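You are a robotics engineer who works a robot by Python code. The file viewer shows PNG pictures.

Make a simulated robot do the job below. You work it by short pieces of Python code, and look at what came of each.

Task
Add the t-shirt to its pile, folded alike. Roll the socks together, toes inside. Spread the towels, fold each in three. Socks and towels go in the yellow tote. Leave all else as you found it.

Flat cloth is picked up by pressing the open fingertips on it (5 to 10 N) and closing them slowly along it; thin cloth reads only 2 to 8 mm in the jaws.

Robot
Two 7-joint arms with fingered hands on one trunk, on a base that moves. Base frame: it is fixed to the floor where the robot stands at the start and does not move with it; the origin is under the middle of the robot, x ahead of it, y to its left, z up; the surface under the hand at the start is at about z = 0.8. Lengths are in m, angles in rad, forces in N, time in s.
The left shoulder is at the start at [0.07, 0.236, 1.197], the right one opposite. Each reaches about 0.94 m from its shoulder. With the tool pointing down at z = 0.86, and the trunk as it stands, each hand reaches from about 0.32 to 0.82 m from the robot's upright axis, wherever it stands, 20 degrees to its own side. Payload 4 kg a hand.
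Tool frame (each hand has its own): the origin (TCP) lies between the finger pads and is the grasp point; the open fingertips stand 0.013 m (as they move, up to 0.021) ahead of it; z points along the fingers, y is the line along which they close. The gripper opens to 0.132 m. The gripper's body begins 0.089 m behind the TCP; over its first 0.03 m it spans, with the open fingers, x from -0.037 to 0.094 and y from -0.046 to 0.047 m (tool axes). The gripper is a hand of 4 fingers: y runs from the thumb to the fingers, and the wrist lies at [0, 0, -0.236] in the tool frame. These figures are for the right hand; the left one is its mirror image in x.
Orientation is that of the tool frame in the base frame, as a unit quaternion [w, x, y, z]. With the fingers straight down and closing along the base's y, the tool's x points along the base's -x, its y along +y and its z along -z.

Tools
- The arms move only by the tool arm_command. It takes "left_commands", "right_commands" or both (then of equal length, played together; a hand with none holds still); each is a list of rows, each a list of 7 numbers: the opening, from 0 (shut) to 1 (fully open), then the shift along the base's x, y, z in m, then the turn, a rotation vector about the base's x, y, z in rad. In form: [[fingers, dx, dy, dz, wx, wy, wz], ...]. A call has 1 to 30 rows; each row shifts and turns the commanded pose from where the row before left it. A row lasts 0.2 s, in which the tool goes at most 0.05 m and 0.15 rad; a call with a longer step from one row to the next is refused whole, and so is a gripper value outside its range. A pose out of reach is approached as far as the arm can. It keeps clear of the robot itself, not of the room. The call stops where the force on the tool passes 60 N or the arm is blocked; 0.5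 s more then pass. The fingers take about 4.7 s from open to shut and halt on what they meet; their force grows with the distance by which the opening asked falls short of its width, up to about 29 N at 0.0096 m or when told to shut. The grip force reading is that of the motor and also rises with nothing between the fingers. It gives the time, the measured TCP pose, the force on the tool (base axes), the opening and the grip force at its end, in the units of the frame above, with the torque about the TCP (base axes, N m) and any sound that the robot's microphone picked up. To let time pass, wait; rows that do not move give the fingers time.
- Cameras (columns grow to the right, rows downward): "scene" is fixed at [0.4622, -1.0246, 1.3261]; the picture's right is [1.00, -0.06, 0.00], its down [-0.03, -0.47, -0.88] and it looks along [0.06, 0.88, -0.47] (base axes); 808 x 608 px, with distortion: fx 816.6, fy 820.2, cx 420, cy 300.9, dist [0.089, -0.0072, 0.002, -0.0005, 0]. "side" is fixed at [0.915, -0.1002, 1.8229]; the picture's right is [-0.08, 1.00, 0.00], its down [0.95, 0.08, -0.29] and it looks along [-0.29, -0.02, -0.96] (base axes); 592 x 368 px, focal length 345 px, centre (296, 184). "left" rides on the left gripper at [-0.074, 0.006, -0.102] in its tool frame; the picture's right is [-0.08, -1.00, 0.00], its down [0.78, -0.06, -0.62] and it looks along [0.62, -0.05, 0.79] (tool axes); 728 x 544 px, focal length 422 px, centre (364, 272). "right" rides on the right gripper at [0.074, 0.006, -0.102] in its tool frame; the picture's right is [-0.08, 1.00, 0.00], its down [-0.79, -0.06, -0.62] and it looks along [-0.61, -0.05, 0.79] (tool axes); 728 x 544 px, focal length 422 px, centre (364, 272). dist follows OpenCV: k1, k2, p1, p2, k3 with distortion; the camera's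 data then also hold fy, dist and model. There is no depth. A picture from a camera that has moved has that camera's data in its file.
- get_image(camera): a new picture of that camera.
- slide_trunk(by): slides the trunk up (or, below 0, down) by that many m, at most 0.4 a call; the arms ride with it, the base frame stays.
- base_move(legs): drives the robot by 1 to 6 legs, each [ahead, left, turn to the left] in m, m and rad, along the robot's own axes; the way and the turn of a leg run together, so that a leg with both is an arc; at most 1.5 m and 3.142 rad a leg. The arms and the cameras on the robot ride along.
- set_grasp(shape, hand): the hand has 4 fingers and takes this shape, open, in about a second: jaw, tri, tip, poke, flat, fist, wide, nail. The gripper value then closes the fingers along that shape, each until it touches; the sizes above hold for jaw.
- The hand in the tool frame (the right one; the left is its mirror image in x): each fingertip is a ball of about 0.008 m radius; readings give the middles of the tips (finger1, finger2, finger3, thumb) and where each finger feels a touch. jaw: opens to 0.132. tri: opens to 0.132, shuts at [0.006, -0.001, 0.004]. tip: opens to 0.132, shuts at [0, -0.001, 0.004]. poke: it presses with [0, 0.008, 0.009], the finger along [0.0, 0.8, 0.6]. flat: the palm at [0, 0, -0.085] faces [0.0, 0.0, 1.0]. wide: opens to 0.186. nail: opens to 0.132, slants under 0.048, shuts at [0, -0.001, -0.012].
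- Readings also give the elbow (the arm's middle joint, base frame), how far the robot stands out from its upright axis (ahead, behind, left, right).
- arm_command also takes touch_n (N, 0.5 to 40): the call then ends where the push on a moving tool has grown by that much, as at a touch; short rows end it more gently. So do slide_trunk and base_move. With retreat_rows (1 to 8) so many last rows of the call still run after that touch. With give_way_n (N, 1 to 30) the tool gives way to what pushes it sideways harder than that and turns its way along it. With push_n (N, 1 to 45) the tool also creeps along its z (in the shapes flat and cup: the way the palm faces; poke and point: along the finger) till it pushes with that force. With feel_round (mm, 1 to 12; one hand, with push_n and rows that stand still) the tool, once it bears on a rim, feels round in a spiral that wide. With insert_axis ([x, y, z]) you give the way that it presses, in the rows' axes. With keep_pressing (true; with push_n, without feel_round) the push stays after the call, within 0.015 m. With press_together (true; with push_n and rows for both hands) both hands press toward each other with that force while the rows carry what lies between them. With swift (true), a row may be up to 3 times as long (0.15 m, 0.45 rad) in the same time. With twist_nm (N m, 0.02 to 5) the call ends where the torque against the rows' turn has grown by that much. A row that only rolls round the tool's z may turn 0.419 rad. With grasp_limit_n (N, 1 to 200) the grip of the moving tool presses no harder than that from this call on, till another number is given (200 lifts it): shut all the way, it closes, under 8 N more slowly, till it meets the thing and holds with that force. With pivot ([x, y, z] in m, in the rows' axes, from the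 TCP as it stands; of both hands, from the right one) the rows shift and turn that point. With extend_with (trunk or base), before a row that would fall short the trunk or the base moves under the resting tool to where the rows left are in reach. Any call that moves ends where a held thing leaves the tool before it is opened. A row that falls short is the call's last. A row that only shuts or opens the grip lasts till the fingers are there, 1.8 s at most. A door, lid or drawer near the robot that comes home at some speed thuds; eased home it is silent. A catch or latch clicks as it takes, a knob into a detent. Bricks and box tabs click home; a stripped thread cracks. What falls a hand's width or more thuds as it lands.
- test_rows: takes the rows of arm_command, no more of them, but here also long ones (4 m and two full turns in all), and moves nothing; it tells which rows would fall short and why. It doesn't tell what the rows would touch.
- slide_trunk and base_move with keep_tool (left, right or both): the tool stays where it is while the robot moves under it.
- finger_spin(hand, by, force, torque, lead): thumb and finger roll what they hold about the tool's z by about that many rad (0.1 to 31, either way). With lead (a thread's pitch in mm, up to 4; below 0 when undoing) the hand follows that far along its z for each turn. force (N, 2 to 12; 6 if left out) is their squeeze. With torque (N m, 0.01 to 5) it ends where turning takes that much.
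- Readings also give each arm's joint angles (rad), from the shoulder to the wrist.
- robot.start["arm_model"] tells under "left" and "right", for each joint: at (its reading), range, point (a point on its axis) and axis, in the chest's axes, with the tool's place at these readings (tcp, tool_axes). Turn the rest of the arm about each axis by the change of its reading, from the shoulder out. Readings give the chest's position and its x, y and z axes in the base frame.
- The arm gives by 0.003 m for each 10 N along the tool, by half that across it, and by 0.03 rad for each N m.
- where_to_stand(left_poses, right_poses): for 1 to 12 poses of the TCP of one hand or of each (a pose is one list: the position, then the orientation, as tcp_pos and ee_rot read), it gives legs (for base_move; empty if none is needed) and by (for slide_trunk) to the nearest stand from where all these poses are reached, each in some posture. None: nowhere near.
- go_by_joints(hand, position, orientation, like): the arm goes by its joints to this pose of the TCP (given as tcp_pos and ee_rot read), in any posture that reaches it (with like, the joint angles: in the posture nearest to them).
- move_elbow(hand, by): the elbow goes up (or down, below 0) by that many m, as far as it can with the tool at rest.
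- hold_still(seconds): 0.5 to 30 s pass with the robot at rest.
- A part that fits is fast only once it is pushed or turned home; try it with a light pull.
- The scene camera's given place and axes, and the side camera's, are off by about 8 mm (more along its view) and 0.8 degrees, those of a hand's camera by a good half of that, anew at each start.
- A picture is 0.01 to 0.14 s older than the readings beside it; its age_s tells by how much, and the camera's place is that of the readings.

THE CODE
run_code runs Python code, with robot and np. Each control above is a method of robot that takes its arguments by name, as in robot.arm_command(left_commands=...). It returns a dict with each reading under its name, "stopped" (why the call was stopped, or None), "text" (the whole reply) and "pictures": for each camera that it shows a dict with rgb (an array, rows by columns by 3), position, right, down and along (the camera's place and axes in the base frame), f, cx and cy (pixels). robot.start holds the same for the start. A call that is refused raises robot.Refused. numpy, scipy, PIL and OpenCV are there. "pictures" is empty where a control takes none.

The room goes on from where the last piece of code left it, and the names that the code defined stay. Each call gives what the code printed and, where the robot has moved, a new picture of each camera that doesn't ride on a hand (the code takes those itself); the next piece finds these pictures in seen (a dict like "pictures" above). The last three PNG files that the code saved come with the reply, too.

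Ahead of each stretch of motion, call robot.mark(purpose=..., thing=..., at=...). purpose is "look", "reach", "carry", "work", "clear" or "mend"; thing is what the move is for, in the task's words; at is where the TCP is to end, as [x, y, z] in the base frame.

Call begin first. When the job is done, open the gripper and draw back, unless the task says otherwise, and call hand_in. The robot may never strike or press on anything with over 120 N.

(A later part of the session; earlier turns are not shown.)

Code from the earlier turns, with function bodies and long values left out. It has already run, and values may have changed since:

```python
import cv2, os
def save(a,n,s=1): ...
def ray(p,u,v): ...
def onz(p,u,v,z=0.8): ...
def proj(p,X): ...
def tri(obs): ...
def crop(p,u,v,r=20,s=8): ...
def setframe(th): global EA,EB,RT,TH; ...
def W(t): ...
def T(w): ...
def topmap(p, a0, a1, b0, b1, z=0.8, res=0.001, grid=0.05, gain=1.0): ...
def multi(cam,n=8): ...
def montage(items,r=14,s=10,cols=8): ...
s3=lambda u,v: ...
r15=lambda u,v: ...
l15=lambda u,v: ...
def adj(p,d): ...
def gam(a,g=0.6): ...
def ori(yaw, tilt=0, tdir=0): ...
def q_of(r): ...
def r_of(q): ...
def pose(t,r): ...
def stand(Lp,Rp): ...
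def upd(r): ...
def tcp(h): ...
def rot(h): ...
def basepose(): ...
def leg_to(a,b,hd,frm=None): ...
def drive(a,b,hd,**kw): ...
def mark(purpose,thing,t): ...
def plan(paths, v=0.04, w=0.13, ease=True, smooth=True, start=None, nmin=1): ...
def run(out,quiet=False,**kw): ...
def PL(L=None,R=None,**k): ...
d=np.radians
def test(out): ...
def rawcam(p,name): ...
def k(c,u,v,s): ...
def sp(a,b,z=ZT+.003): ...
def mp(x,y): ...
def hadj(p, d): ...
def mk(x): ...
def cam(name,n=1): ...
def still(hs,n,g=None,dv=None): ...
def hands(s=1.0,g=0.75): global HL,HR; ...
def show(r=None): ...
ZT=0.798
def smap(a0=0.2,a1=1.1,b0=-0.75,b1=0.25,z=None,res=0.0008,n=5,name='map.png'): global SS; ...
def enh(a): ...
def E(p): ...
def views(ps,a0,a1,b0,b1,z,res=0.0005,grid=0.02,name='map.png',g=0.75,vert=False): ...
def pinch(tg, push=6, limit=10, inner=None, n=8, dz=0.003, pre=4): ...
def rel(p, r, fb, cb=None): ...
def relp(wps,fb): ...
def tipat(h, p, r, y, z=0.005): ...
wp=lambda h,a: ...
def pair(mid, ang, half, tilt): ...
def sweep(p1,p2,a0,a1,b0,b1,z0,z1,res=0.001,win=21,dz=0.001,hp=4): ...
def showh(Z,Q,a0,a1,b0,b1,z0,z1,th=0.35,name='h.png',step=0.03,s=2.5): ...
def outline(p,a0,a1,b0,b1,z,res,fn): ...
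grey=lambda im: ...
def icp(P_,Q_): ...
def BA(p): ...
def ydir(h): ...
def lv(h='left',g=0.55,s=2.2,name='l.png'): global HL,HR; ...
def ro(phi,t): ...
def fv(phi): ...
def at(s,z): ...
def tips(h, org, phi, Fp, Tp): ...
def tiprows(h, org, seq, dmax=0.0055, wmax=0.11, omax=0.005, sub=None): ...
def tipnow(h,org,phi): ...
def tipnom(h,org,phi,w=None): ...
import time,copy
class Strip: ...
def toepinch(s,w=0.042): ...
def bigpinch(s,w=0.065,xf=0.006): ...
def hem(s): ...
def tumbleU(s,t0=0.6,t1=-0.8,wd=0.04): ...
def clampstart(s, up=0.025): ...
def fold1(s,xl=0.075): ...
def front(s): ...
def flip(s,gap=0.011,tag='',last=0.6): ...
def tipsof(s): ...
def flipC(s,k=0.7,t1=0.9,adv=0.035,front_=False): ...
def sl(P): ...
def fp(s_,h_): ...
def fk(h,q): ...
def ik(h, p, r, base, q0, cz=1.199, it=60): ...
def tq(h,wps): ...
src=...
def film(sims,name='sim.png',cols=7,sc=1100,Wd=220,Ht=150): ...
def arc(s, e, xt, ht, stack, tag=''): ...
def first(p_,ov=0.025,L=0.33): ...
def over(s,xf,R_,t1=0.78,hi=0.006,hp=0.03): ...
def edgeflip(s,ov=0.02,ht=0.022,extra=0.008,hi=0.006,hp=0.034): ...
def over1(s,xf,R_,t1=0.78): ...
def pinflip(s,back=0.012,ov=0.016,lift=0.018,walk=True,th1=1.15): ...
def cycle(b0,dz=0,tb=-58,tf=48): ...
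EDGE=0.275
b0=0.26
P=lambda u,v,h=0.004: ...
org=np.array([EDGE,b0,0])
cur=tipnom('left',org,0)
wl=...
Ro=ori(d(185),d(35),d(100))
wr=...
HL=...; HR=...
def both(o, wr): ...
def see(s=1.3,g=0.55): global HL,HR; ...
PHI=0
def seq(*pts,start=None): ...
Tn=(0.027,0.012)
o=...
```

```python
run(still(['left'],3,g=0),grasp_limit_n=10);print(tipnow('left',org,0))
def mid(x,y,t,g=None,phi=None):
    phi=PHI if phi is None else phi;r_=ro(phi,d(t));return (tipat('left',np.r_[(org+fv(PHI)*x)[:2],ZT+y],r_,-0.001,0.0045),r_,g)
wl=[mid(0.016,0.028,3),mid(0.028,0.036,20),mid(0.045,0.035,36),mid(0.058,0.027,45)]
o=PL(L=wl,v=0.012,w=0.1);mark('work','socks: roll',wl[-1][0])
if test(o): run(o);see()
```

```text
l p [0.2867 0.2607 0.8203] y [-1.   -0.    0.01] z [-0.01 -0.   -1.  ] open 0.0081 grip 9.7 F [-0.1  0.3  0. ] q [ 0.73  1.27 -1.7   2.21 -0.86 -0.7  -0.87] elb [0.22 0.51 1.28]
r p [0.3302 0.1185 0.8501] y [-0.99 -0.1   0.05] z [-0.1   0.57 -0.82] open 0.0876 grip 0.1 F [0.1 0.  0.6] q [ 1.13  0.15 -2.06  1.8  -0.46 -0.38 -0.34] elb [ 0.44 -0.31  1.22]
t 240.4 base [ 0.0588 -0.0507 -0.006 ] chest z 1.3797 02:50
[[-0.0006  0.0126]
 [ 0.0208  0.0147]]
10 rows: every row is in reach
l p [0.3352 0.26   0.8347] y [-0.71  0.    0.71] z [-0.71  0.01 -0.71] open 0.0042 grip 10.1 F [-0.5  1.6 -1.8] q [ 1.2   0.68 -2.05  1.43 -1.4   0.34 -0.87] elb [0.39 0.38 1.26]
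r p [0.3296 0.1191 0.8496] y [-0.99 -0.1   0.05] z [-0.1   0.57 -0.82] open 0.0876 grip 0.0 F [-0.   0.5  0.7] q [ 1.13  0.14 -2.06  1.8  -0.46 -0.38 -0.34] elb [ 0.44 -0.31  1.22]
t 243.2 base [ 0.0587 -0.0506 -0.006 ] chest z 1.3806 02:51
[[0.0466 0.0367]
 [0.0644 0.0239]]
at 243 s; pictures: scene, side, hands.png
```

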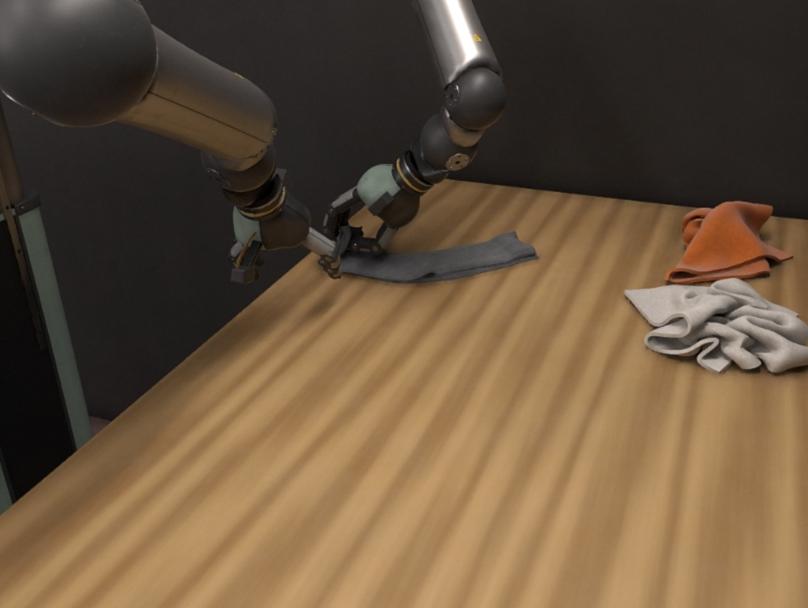

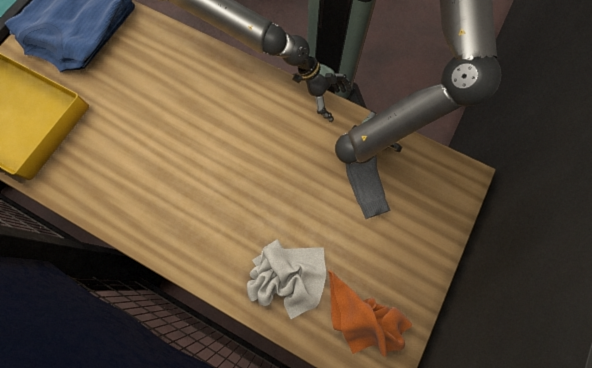

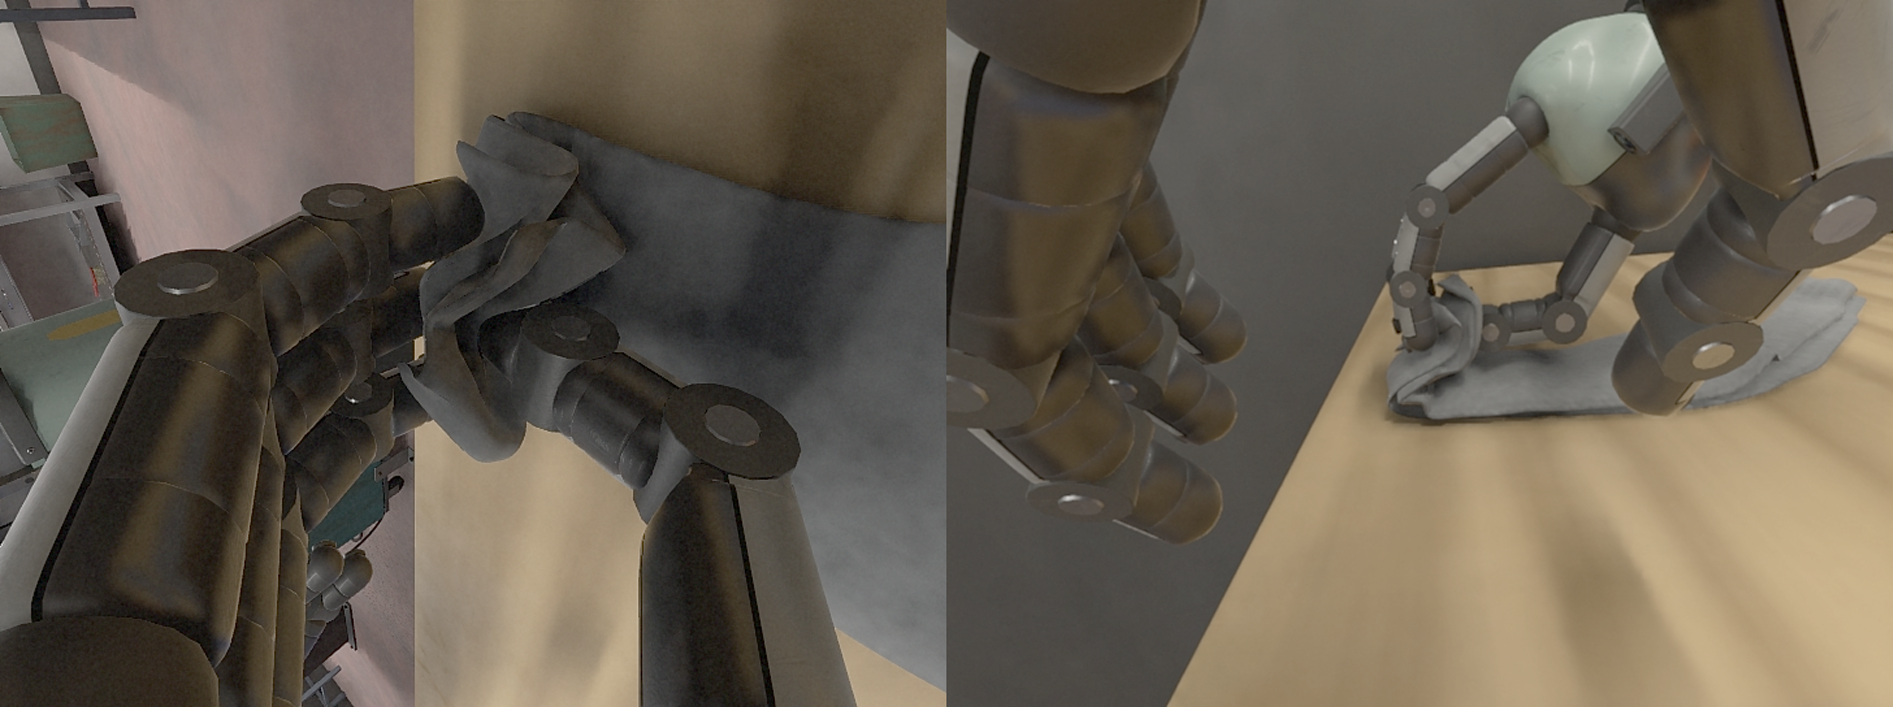

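```python
st_=np.array([[0.0495,0.0355],[0.0665,0.0195]])
o=tiprows('left',org,seq(((0.049,0.033),(0.082,0.022)),((0.051,0.026),(0.10,0.026)),((0.06,0.022),(0.112,0.03)),((0.078,0.0195),(0.13,0.03))),dmax=0.005,wmax=0.11)
if test(o): run(o);see()
```

```text
14 rows: every row is in reach
l p [0.3772 0.2592 0.8322] y [-0.98 -0.01 -0.19] z [ 0.19 -0.   -0.98] open 0.0328 grip 0.0 F [-0.5 -0.2  1.1] q [ 1.18  1.22 -2.13  2.18 -0.61 -0.73 -0.92] elb [0.26 0.5  1.31]
r p [0.33   0.1189 0.8496] y [-0.99 -0.1   0.05] z [-0.1   0.57 -0.82] open 0.0876 grip 0.1 F [-0.1  0.6  0.6] q [ 1.13  0.15 -2.06  1.8  -0.46 -0.38 -0.34] elb [ 0.44 -0.31  1.22]
t 246.4 base [ 0.0587 -0.0506 -0.006 ] chest z 1.3801 02:52
[[0.0796 0.019 ]
 [0.1282 0.0301]]
at 246 s; pictures: scene, side, hands.png
```

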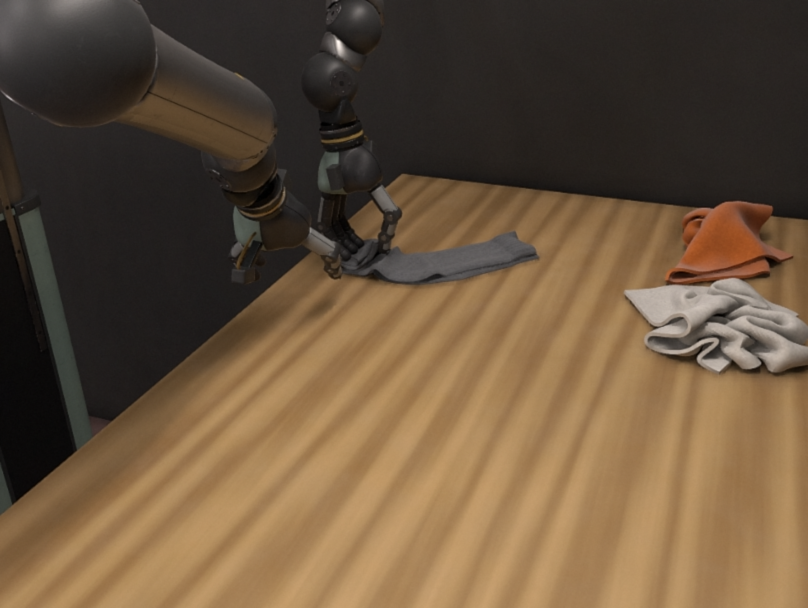

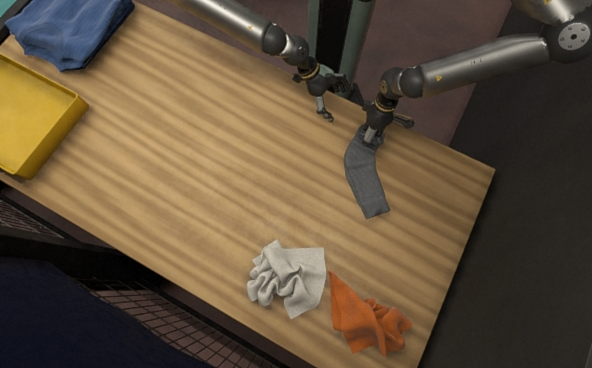

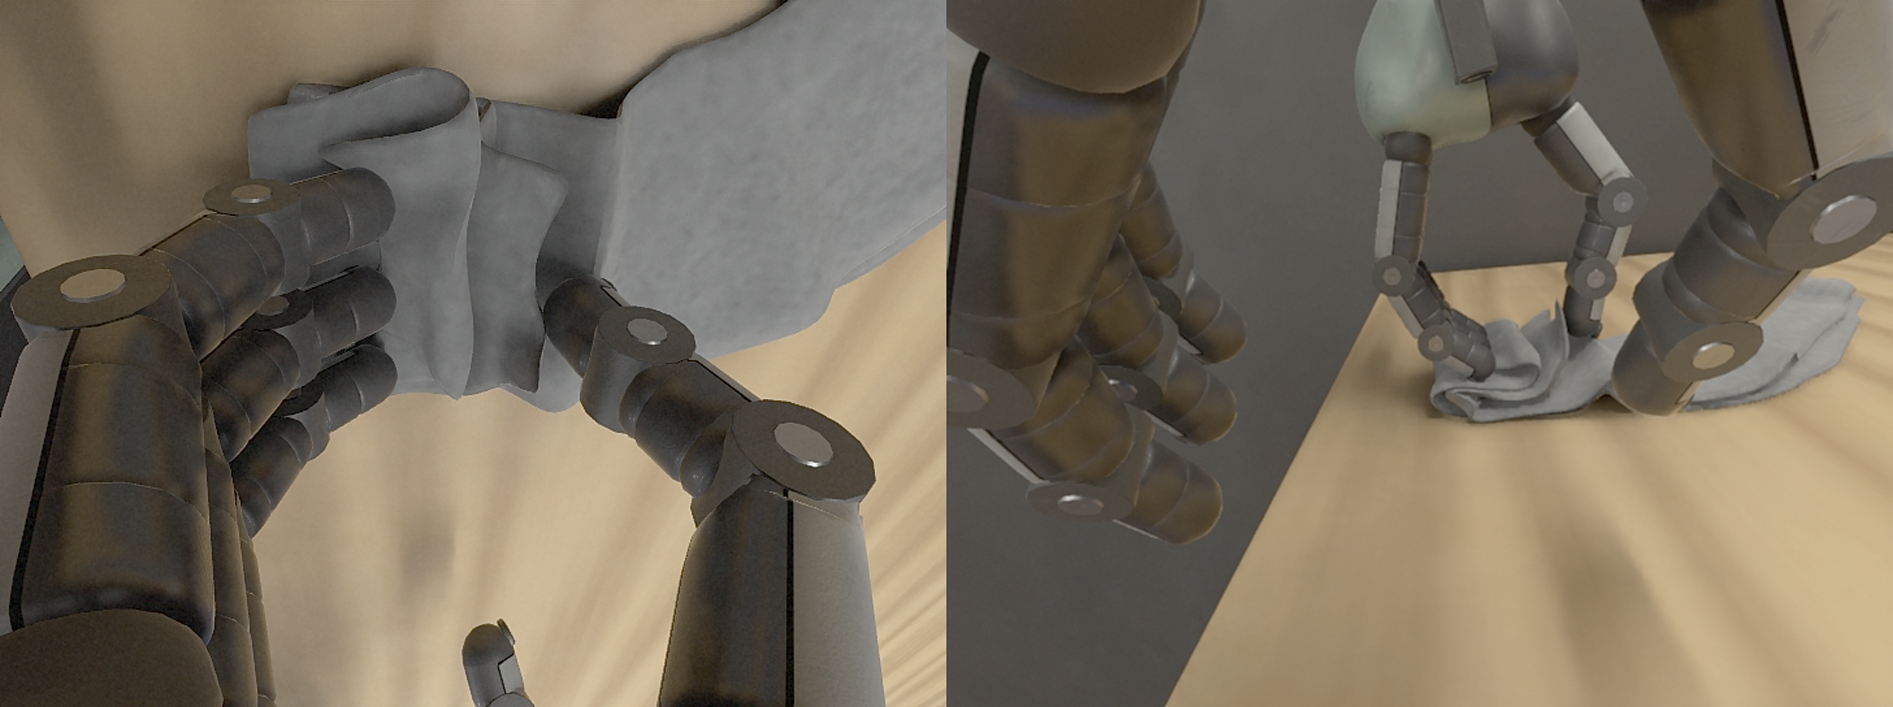

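```python
def zoomR(x0,x1,s=6,n=8,name='r.png',h0=-0.015,h1=0.07,b=None,g=0.5):
    # rectified side view on the vertical plane through the near end of the roll
    global HR
    HR=cam('right',n);b=-0.04 if b is None else b;res=0.00016
    X,Z=np.meshgrid(np.arange(x0,x1,res),np.arange(h1,h0,-res));la=np.array([-np.sin(PHI),np.cos(PHI),0])
    Pt=org*[1,1,0]+X[...,None]*fv(PHI)+b*la+(ZT+Z)[...,None]*np.array([0,0,1.])
    uv=proj(HR,Pt@RT.T).astype(np.float32);im=gam(cv2.remap(HR['rgb'],uv[...,0],uv[...,1],cv2.INTER_CUBIC),g).copy()
    for x_ in np.arange(np.ceil(x0/0.01)*0.01,x1,0.01):
        u_=int((x_-x0)/res);cv2.line(im,(u_,im.shape[0]-25),(u_,im.shape[0]),(0,255,0),1);cv2.putText(im,'%.2f'%x_,(u_-16,im.shape[0]-28),0,0.42,(0,120,0),1)
    for z_ in np.arange(0,h1,0.01):
        v_=int((h1-z_)/res);cv2.line(im,(0,v_),(25,v_),(0,255,0),1);cv2.putText(im,'%.2f'%z_,(28,v_+4),0,0.42,(0,255,0),1)
    save(im,name)
zoomR(0.0,0.2)
p=cam('left',6);HL=p;save(gam(p['rgb'][20:350,140:560],0.5),'l.png',3.2)
```

```text
at 246 s; pictures: r.png, l.png
```

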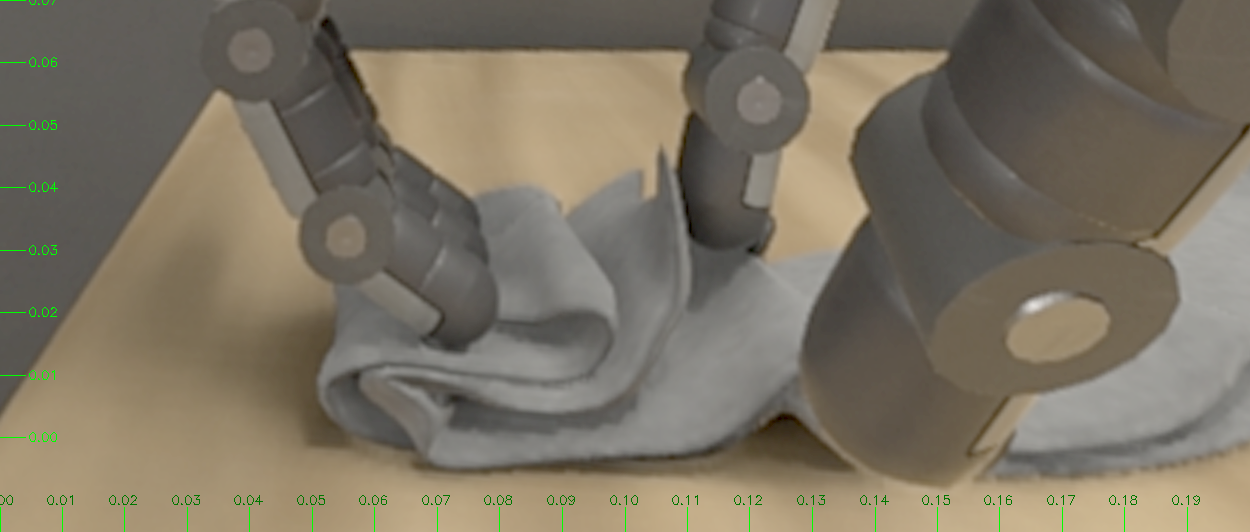

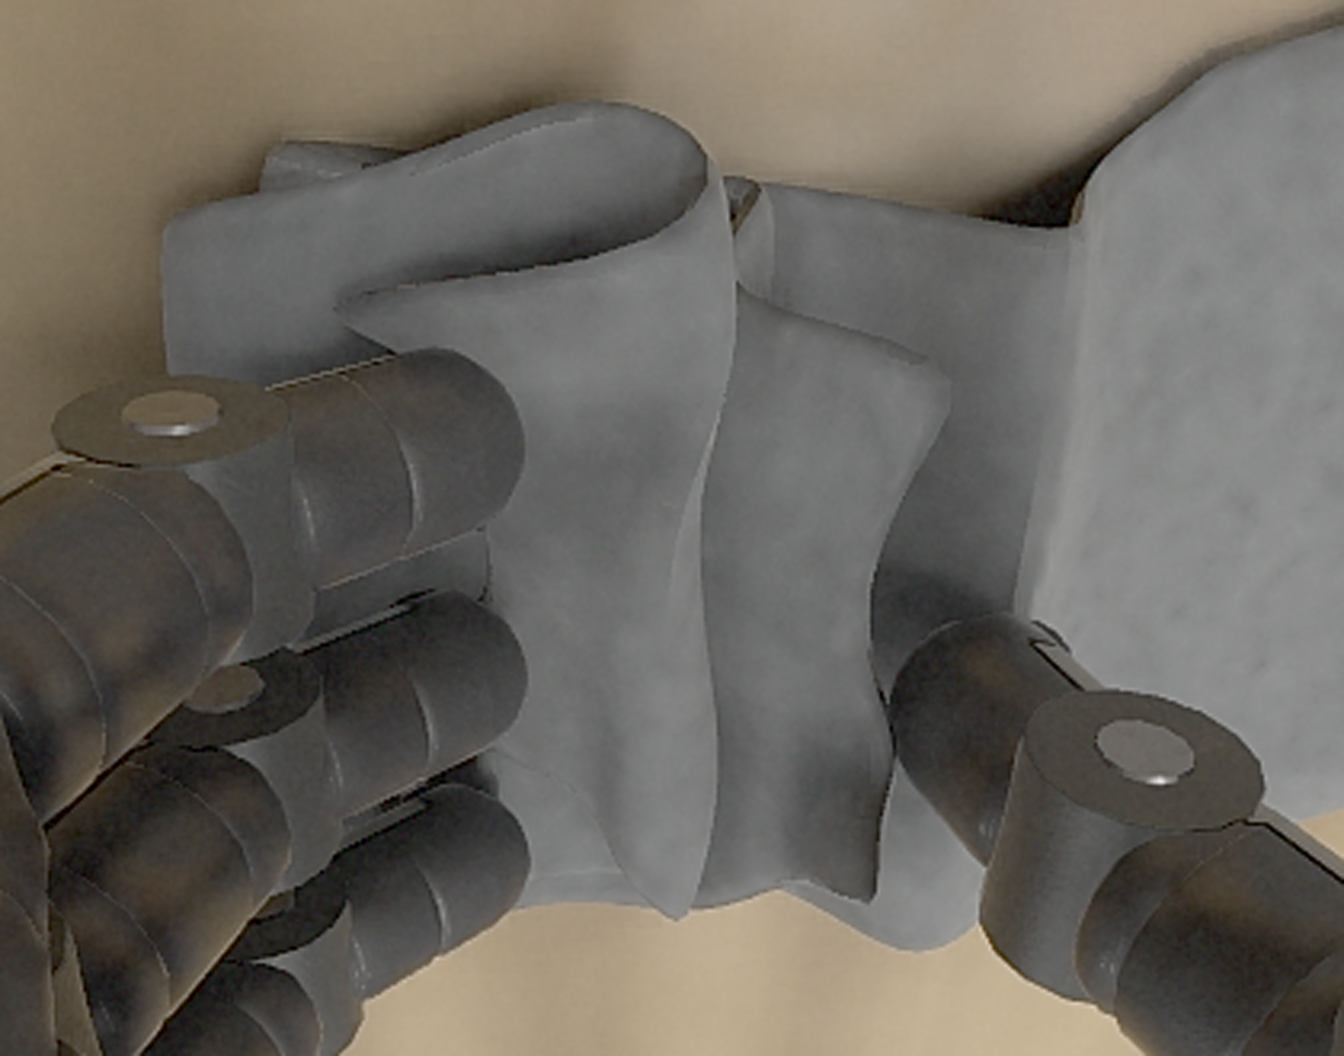

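```python
o=tiprows('left',org,seq(((0.076,0.034),(0.122,0.046)),((0.06,0.044),(0.096,0.05)),((0.05,0.04),(0.072,0.043))),dmax=0.008,omax=0.0055)
if test(o): run(o);print(tipnow('left',org,0));zoomR(0.0,0.2);p=cam('left',6);HL=p;save(gam(p['rgb'][0:330,140:560],0.5),'l.png',3.0)
```

```text
9 rows: every row is in reach
l p [0.3349 0.2604 0.8495] y [-0.99  0.   -0.13] z [ 0.13  0.   -0.99] open 0.0073 grip 2.7 F [ 0.1 -0.4  0. ] q [ 1.17  1.28 -2.13  2.28 -0.7  -0.74 -0.88] elb [0.24 0.51 1.32]
r p [0.33   0.1189 0.8496] y [-0.99 -0.1   0.05] z [-0.1   0.57 -0.82] open 0.0876 grip 0.0 F [-0.   0.5  0.5] q [ 1.13  0.15 -2.06  1.8  -0.46 -0.38 -0.34] elb [ 0.44 -0.31  1.22]
t 248.7 base [ 0.0587 -0.0506 -0.006 ] chest z 1.3801 02:53
[[0.0479 0.0395]
 [0.072  0.0448]]
at 249 s; pictures: scene, side, r.png, l.png
```

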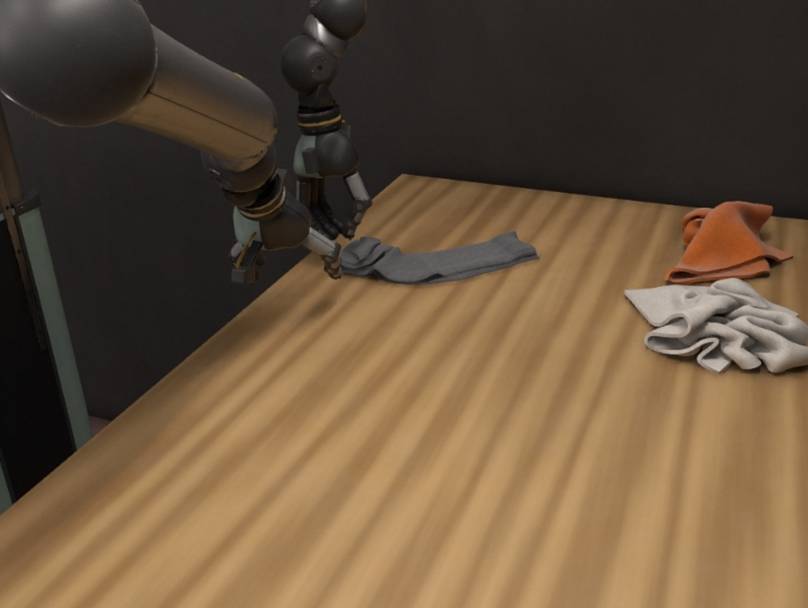

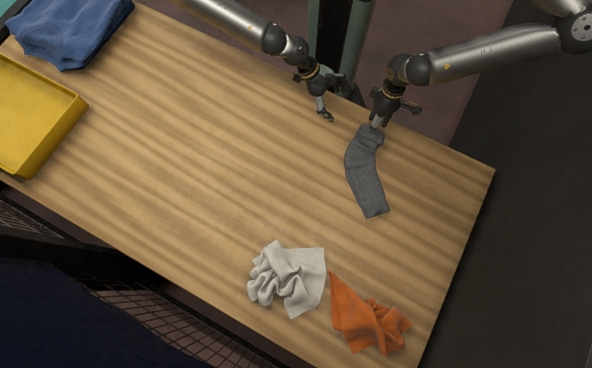

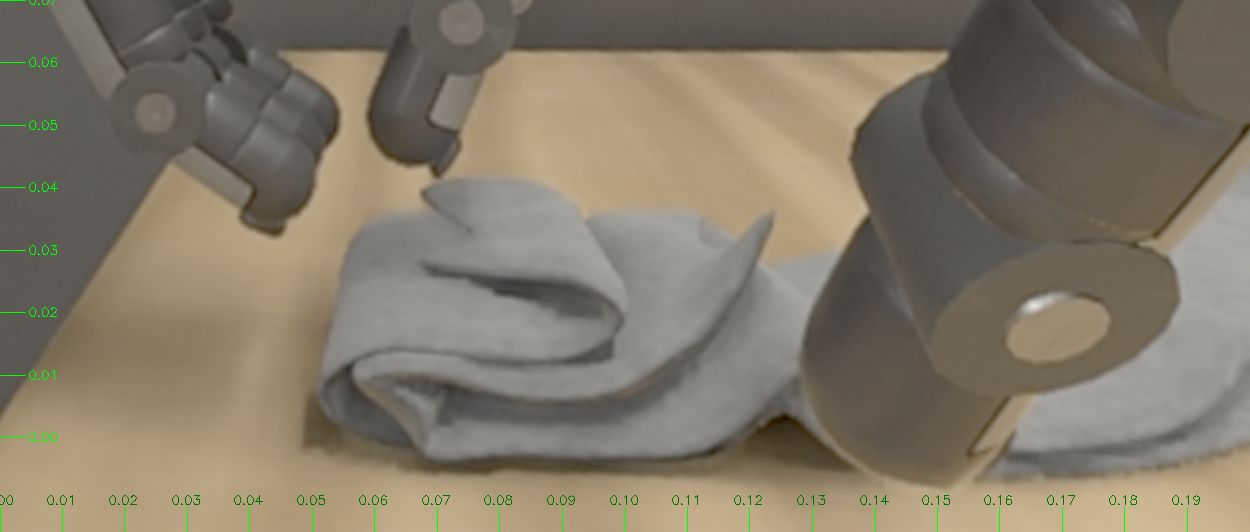

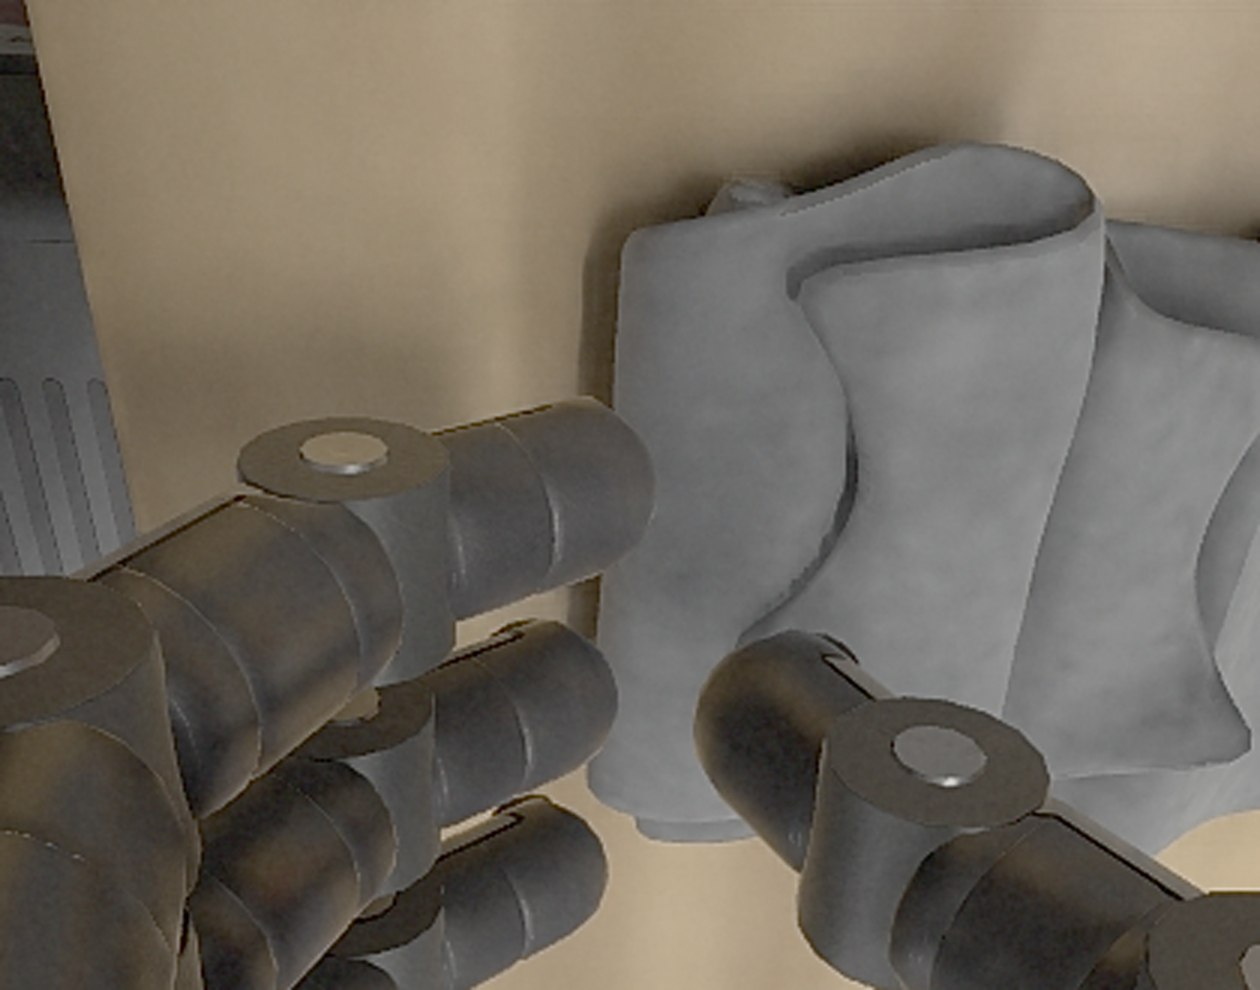

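```python
def loc(Pb):
    q=T(Pb)-org*[1,1,0];return np.round([q@fv(PHI),q@np.array([-np.sin(PHI),np.cos(PHI),0]),q[2]-ZT],4)
def ruv(x,h,b=-0.04): return proj(HR,W(org*[1,1,0]+x*fv(PHI)+b*np.array([-np.sin(PHI),np.cos(PHI),0])+[0,0,ZT+h]))
def tri2(xh,uv,b=-0.04):
    o1=np.array(HR['position']);d1=ray(HR,*ruv(*xh,b));o2=np.array(HL['position']);d2=ray(HL,*uv)
    A_=np.stack([d1,-d2],1);t_=np.linalg.lstsq(A_,o2-o1,rcond=None)[0];p1=o1+d1*t_[0];p2=o2+d2*t_[1];return loc((p1+p2)/2),round(np.linalg.norm(p1-p2),4)
Lq=lambda u,v:(140+u/3.0,v/3.0)
print('near ear',tri2((0.068,0.027),Lq(793,292)))
print('notch',tri2((0.0755,0.033),Lq(858,470)))
print('far ear',tri2((0.0675,0.0395),Lq(740,640)))
print('near apex',tri2((0.1,0.02),Lq(1100,200)))
print('fold near',tri2((0.054,0.011),Lq(630,235)))
print('fold far',tri2((0.058,0.034),Lq(592,790)))
print('flap near edge',tri2((0.09,0.012),Lq(980,143)))
print('B far ear',tri2((0.124,0.036),Lq(1250,750)))
```

```text
near ear (array([0.0734, 0.0321, 0.0054]), np.float64(0.0078))
notch (array([0.0814, 0.0167, 0.0177]), np.float64(0.0057))
far ear (array([0.0693, 0.0013, 0.0292]), np.float64(0.002))
near apex (array([ 0.115 ,  0.0406, -0.007 ]), np.float64(0.0034))
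fold near (array([ 0.0561,  0.0318, -0.016 ]), np.float64(0.0103))
fold far (array([ 0.0561, -0.0201,  0.0283]), np.float64(0.003))
flap near edge (array([ 0.1024,  0.0439, -0.0191]), np.float64(0.0047))
B far ear (array([ 0.1338, -0.0129,  0.0305]), np.float64(0.006))
at 249 s; pictures: none, as the robot has not moved
```

```python
print('-b ear',tri2((0.068,0.027),Lq(740,640)))
print('notch',tri2((0.0755,0.033),Lq(858,470)))
print('+b ear',tri2((0.0675,0.0395),Lq(793,292)))
print('+b apex',tri2((0.088,0.039),Lq(1090,225)))
print('fold -b',tri2((0.054,0.011),Lq(592,790)))
print('fold +b',tri2((0.058,0.034),Lq(630,235)))
print('B -b ear',tri2((0.124,0.036),Lq(1250,750)))
print('finger',tri2((0.044,0.041),Lq(560,850)),tipnow('left',org,0))
```

```text
-b ear (array([ 0.071 , -0.0059,  0.0169]), np.float64(0.0046))
notch (array([0.0814, 0.0167, 0.0177]), np.float64(0.0057))
+b ear (array([0.0712, 0.0363, 0.0205]), np.float64(0.0046))
+b apex (array([0.1004, 0.0436, 0.0188]), np.float64(0.0066))
fold -b (array([ 0.0552, -0.0346,  0.0091]), np.float64(0.0029))
fold +b (array([0.057 , 0.0388, 0.0119]), np.float64(0.0017))
B -b ear (array([ 0.1338, -0.0129,  0.0305]), np.float64(0.006))
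finger (array([ 0.0464, -0.0226,  0.0368]), np.float64(0.0077)) [[0.0479 0.0395]
 [0.072  0.0448]]
at 249 s; pictures: none, as the robot has not moved
```

```python
org=np.array([EDGE,b0+0.011,0]);dT=np.array([0.04,0.017])
Fs=[(0.051,0.026),(0.058,0.0195),(0.069,0.0178),(0.079,0.022),(0.088,0.028),(0.098,0.031)]
cur=tipnom('left',org,0)
sq=[(0,cur[0],cur[1],(EDGE,b0))]+[(0,F_,np.array(F_)+dT,org) for F_ in Fs]
o=tiprows('left',org,sq,dmax=0.005,omax=0.0055)
if test(o): run(o);print(tipnow('left',org,0));zoomR(0.0,0.2,b=-0.051);p=cam('left',6);HL=p;save(gam(p['rgb'][0:330,140:560],0.5),'l.png',3.0)
```

```text
18 rows: every row is in reach
l p [0.3895 0.2708 0.8466] y [-0.92  0.   -0.39] z [ 0.39  0.   -0.92] open 0.0263 grip 0.0 F [-0.2 -1.   0.3] q [ 0.93  1.36 -2.02  2.24 -0.12 -0.85 -1.39] elb [0.2  0.52 1.31]
r p [0.33   0.1189 0.8496] y [-0.99 -0.1   0.05] z [-0.1   0.57 -0.82] open 0.0876 grip 0.1 F [0.2 0.2 1.4] q [ 1.13  0.15 -2.06  1.8  -0.46 -0.38 -0.34] elb [ 0.44 -0.31  1.22]
t 252.6 base [ 0.0588 -0.0507 -0.006 ] chest z 1.3798 02:54
[[0.0985 0.0313]
 [0.137  0.0497]]
at 253 s; pictures: scene, side, r.png, l.png
```

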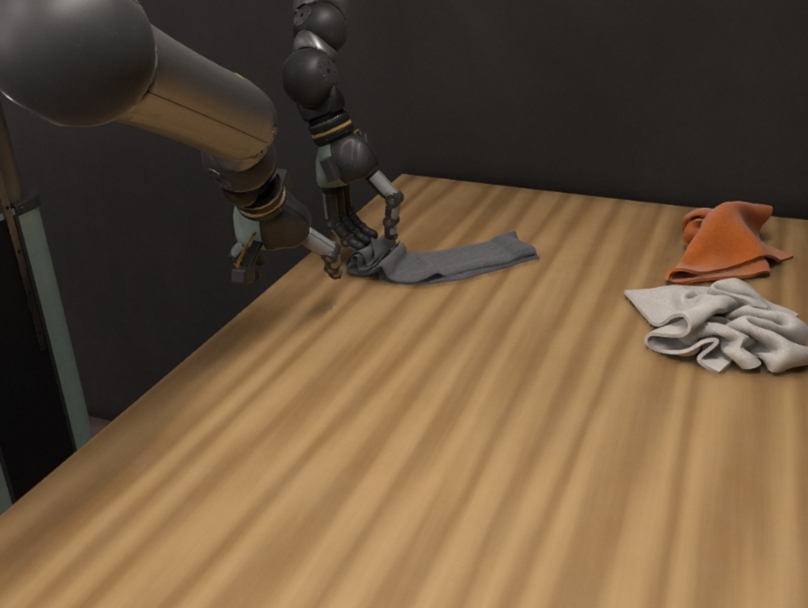

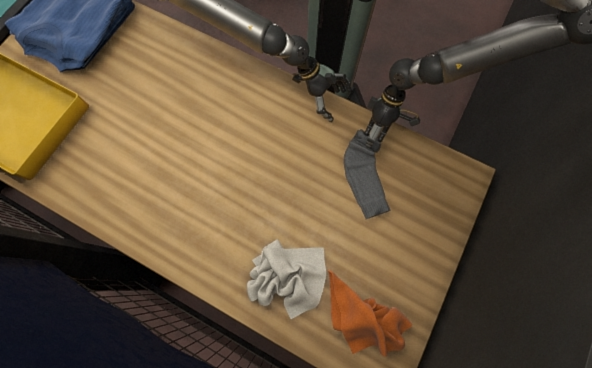

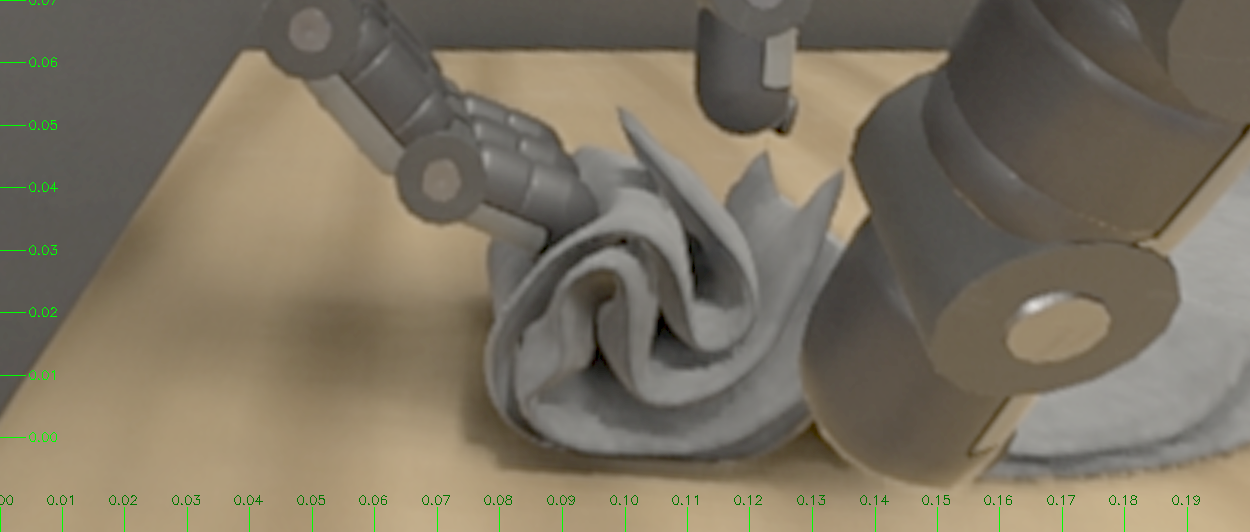

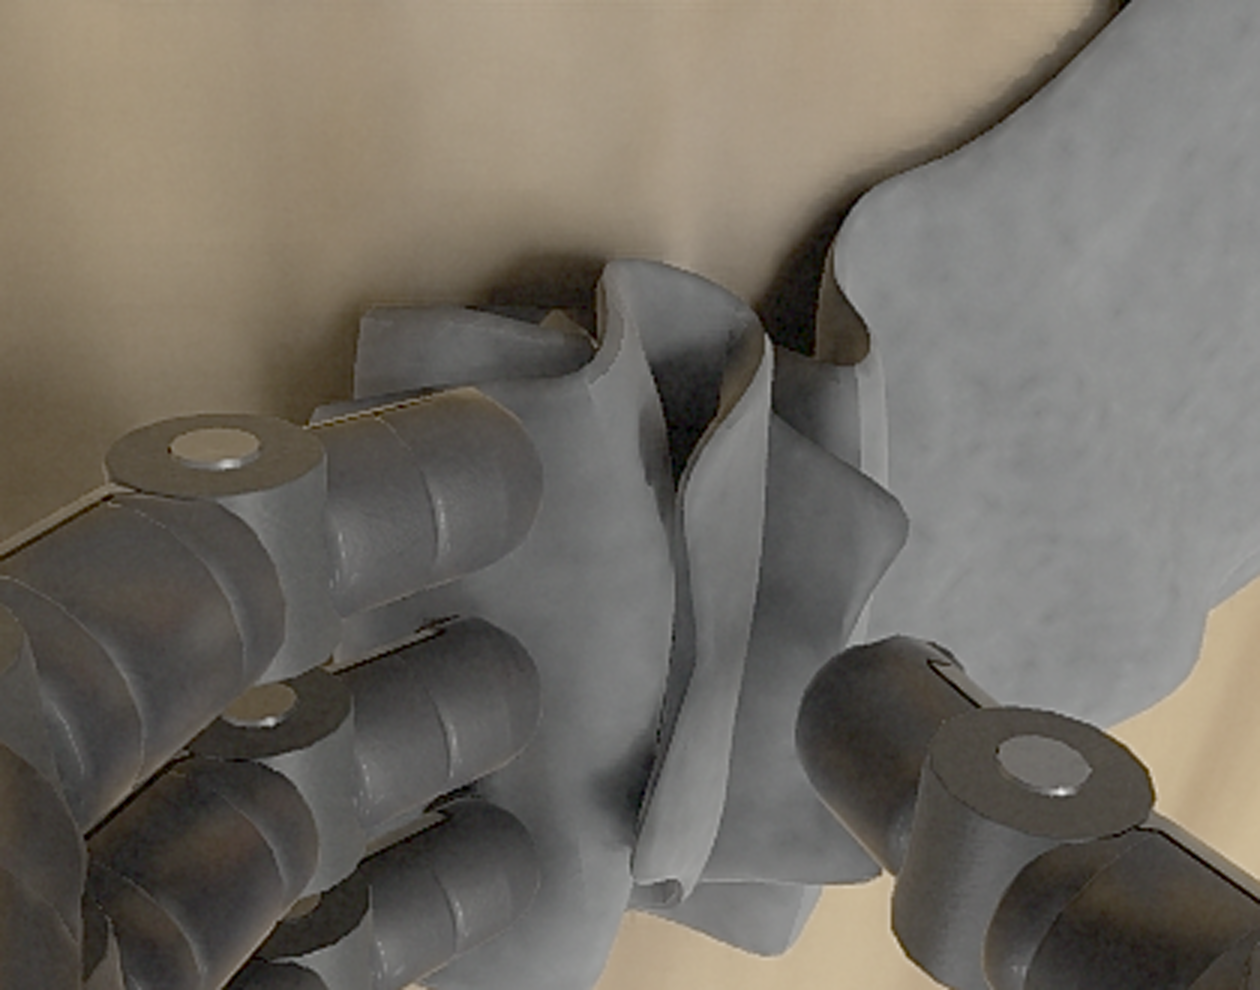

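```python
src2=src
src2=src2.replace("0,0.055)","0,LEN)").replace("0.008+0.04*q+s.th/2-dd","RAD+s.th/2-dd").replace("min(fd[0],-fd[1])","min(fd[0]+fd[2],-fd[1])")
ns={'np':np,'LEN':np.array([[0.02],[0.05],[0.036]]),'RAD':np.array([[0.0085],[0.0085],[0.0095]])};exec(src2,ns);Strip.step=ns['step']
def digits(s,H):
    c=H[0]+1j*H[1];e=np.exp(-1j*H[2]);h=H[3]/2+0.008;k_=min(1,H[3]/0.08)
    a1=0.92-0.2*k_;a2=0.56-0.15*k_;d1=-np.sin(a1)+1j*np.cos(a1)
    return c+e*np.array([-h,h,-h+0.02*d1]),e*np.array([d1,np.sin(a2)+1j*np.cos(a2),-np.sin(.3)+1j*np.cos(.3)])
Strip.digits=digits
def mk(L=0.36,**p_):
    s=Strip(L=L,**p_);s.tf=np.zeros((3,2*s.n-2));return s
def setshape(s,curves):
    # curves: two polylines from the toe tip on, ending flat on the table
    for j,cv in enumerate(curves):
        cv=np.array(cv);z=cv[:,0]+1j*cv[:,1];z=np.r_[z,z[-1]+0.5];pts=[z[0]];dense=np.concatenate([np.linspace(a_,b_,max(2,int(abs(b_-a_)/0.0002))) for a_,b_ in zip(z[:-1],z[1:])])
        for q in dense:
            if abs(q-pts[-1])>=s.ds and len(pts)<s.n: pts.append(pts[-1]+(q-pts[-1])/abs(q-pts[-1])*s.ds)
        z=np.array(pts);s.z[j*s.n:(j+1)*s.n]=z;t=np.diff(z);s.ang[j]=np.angle(t[1:]/t[:-1]);s.t0[j]=s.ang[j]
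    return s
def film(sims,name='sim.png',cols=8,sc=1150,Wd=190,Ht=135):
    rows=[]
    for s in sims:
        ims=[]
        for z,H,txt,xe in s.log:
            im=np.full((Ht,Wd,3),255,np.uint8);x0=z.real.min()-0.035
            P=lambda c:(int(((c.real-x0)*sc)*8),int((Ht-18-c.imag*sc)*8))
            cv2.rectangle(im,P(complex(max(xe,x0),0)),P(complex(x0+0.3,-0.03)),(235,205,150),-1,8,3);cv2.line(im,(0,0),(0,Ht),(0,0,0),1)
            a,dr=s.digits(H)
            for j in range(3): cv2.line(im,P(a[j]),P(a[j]+ns['LEN'][j,0]*dr[j]),(180,180,180),int(0.017*sc),cv2.LINE_AA,3)
            for j,c in enumerate([(220,0,0),(0,0,220)]): cv2.polylines(im,[np.array([P(q) for q in z[j*s.n:(j+1)*s.n]],np.int32)],False,c,2,cv2.LINE_AA,3)
            cv2.putText(im,txt+' x%.3f'%z.real.min(),(3,12),0,0.36,(0,100,0),1);ims.append(im)
        while len(ims)%cols: ims.append(np.full((Ht,Wd,3),230,np.uint8))
        rows+=[np.hstack(ims[i:i+cols]) for i in range(0,len(ims),cols)]
    save(np.vstack(rows),name)
CA=[(0.07,0.021),(0.092,0.023),(0.099,0.019),(0.096,0.0125),(0.085,0.0115),(0.06,0.0145),(0.053,0.009),(0.056,0.002),(0.112,0.002),(0.127,0.008),(0.142,0.002)]
CB=[(0.126,0.028),(0.112,0.012),(0.098,0.0085),(0.066,0.0105),(0.06,0.009),(0.068,0.0055),(0.112,0.0055),(0.127,0.0115),(0.142,0.0055)]
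t0=time.time();S=[]
PAR=[dict(Lb=0.022,ky=25,th=0.003,mf=1.0,mc=0.7,mt=0.45),dict(Lb=0.028,ky=15,th=0.003,mf=1.0,mc=0.7,mt=0.45),dict(Lb=0.02,ky=45,th=0.003,mf=1.0,mc=0.7,mt=0.45),dict(Lb=0.016,ky=60,fr=25,th=0.003,mf=1.0,mc=0.7,mt=0.45)]
for p_ in PAR:
    s=setshape(mk(L=0.42,**p_),[CA,CB]);s.H=np.array([0.06,0.06,-0.4,0.027]);s.go([None]*4,0.3).snap('rest')
    for F_ in Fs: s.gt(np.array(F_)-[0,0.001],np.array(F_)+dT,0.15);s.snap()
    S.append(s)
print(time.time()-t0);film(S)
```

```text
7.706918954849243
at 253 s; pictures: sim.png
```

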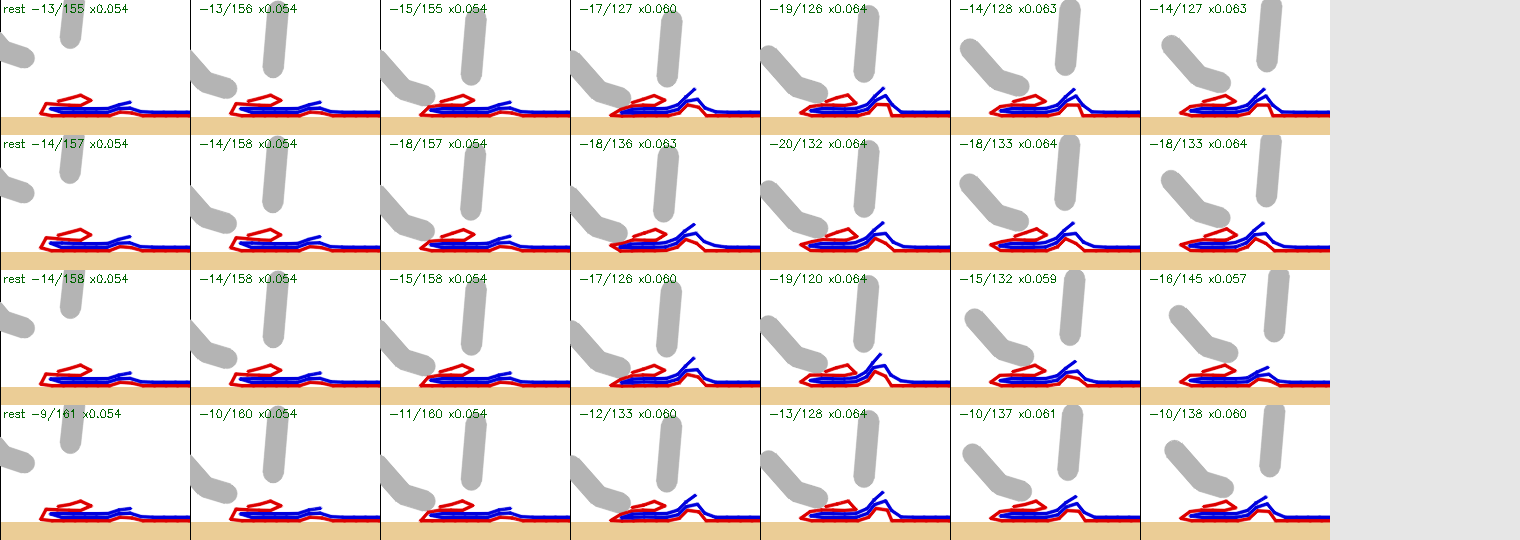

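```python
org=np.array([EDGE,b0+0.006,0]);cur=tipnom('left',org,0)
sq=[(0,cur[0],cur[1],(EDGE,b0+0.011))]+[(0,a_,b_,org) for a_,b_ in [((0.094,0.037),(0.16,0.054)),((0.087,0.033),(0.174,0.036)),((0.083,0.0165),(0.176,0.0115))]]
o=tiprows('left',org,sq,dmax=0.008,omax=0.0055)
mark('mend','socks: draw the ruck out',tips('left',org,0,(0.083,0.0165),(0.205,0.0115))[0])
if test(o): run(o);print(tipnow('left',org,0));zoomR(0.0,0.2,b=-0.046);p=cam('left',6);HL=p;save(gam(p['rgb'][0:400,0:728],0.5),'l.png',2.0)
```

```text
12 rows: every row is in reach
l p [0.4043 0.2655 0.8222] y [-1.   -0.    0.05] z [-0.05 -0.   -1.  ] open 0.0728 grip 0.0 F [0.1 0.3 1.3] q [ 1.11  1.08 -1.86  1.94 -1.01 -0.4  -0.78] elb [0.3  0.47 1.29]
r p [0.3302 0.1188 0.8496] y [-0.99 -0.1   0.05] z [-0.1   0.57 -0.82] open 0.0876 grip 0.1 F [0.3 0.1 0.9] q [ 1.13  0.15 -2.06  1.8  -0.46 -0.38 -0.34] elb [ 0.44 -0.31  1.22]
t 255.5 base [ 0.0588 -0.0507 -0.006 ] chest z 1.3796 02:58
[[0.084  0.0161]
 [0.1749 0.0131]]
at 256 s; pictures: scene, side, r.png, l.png
```

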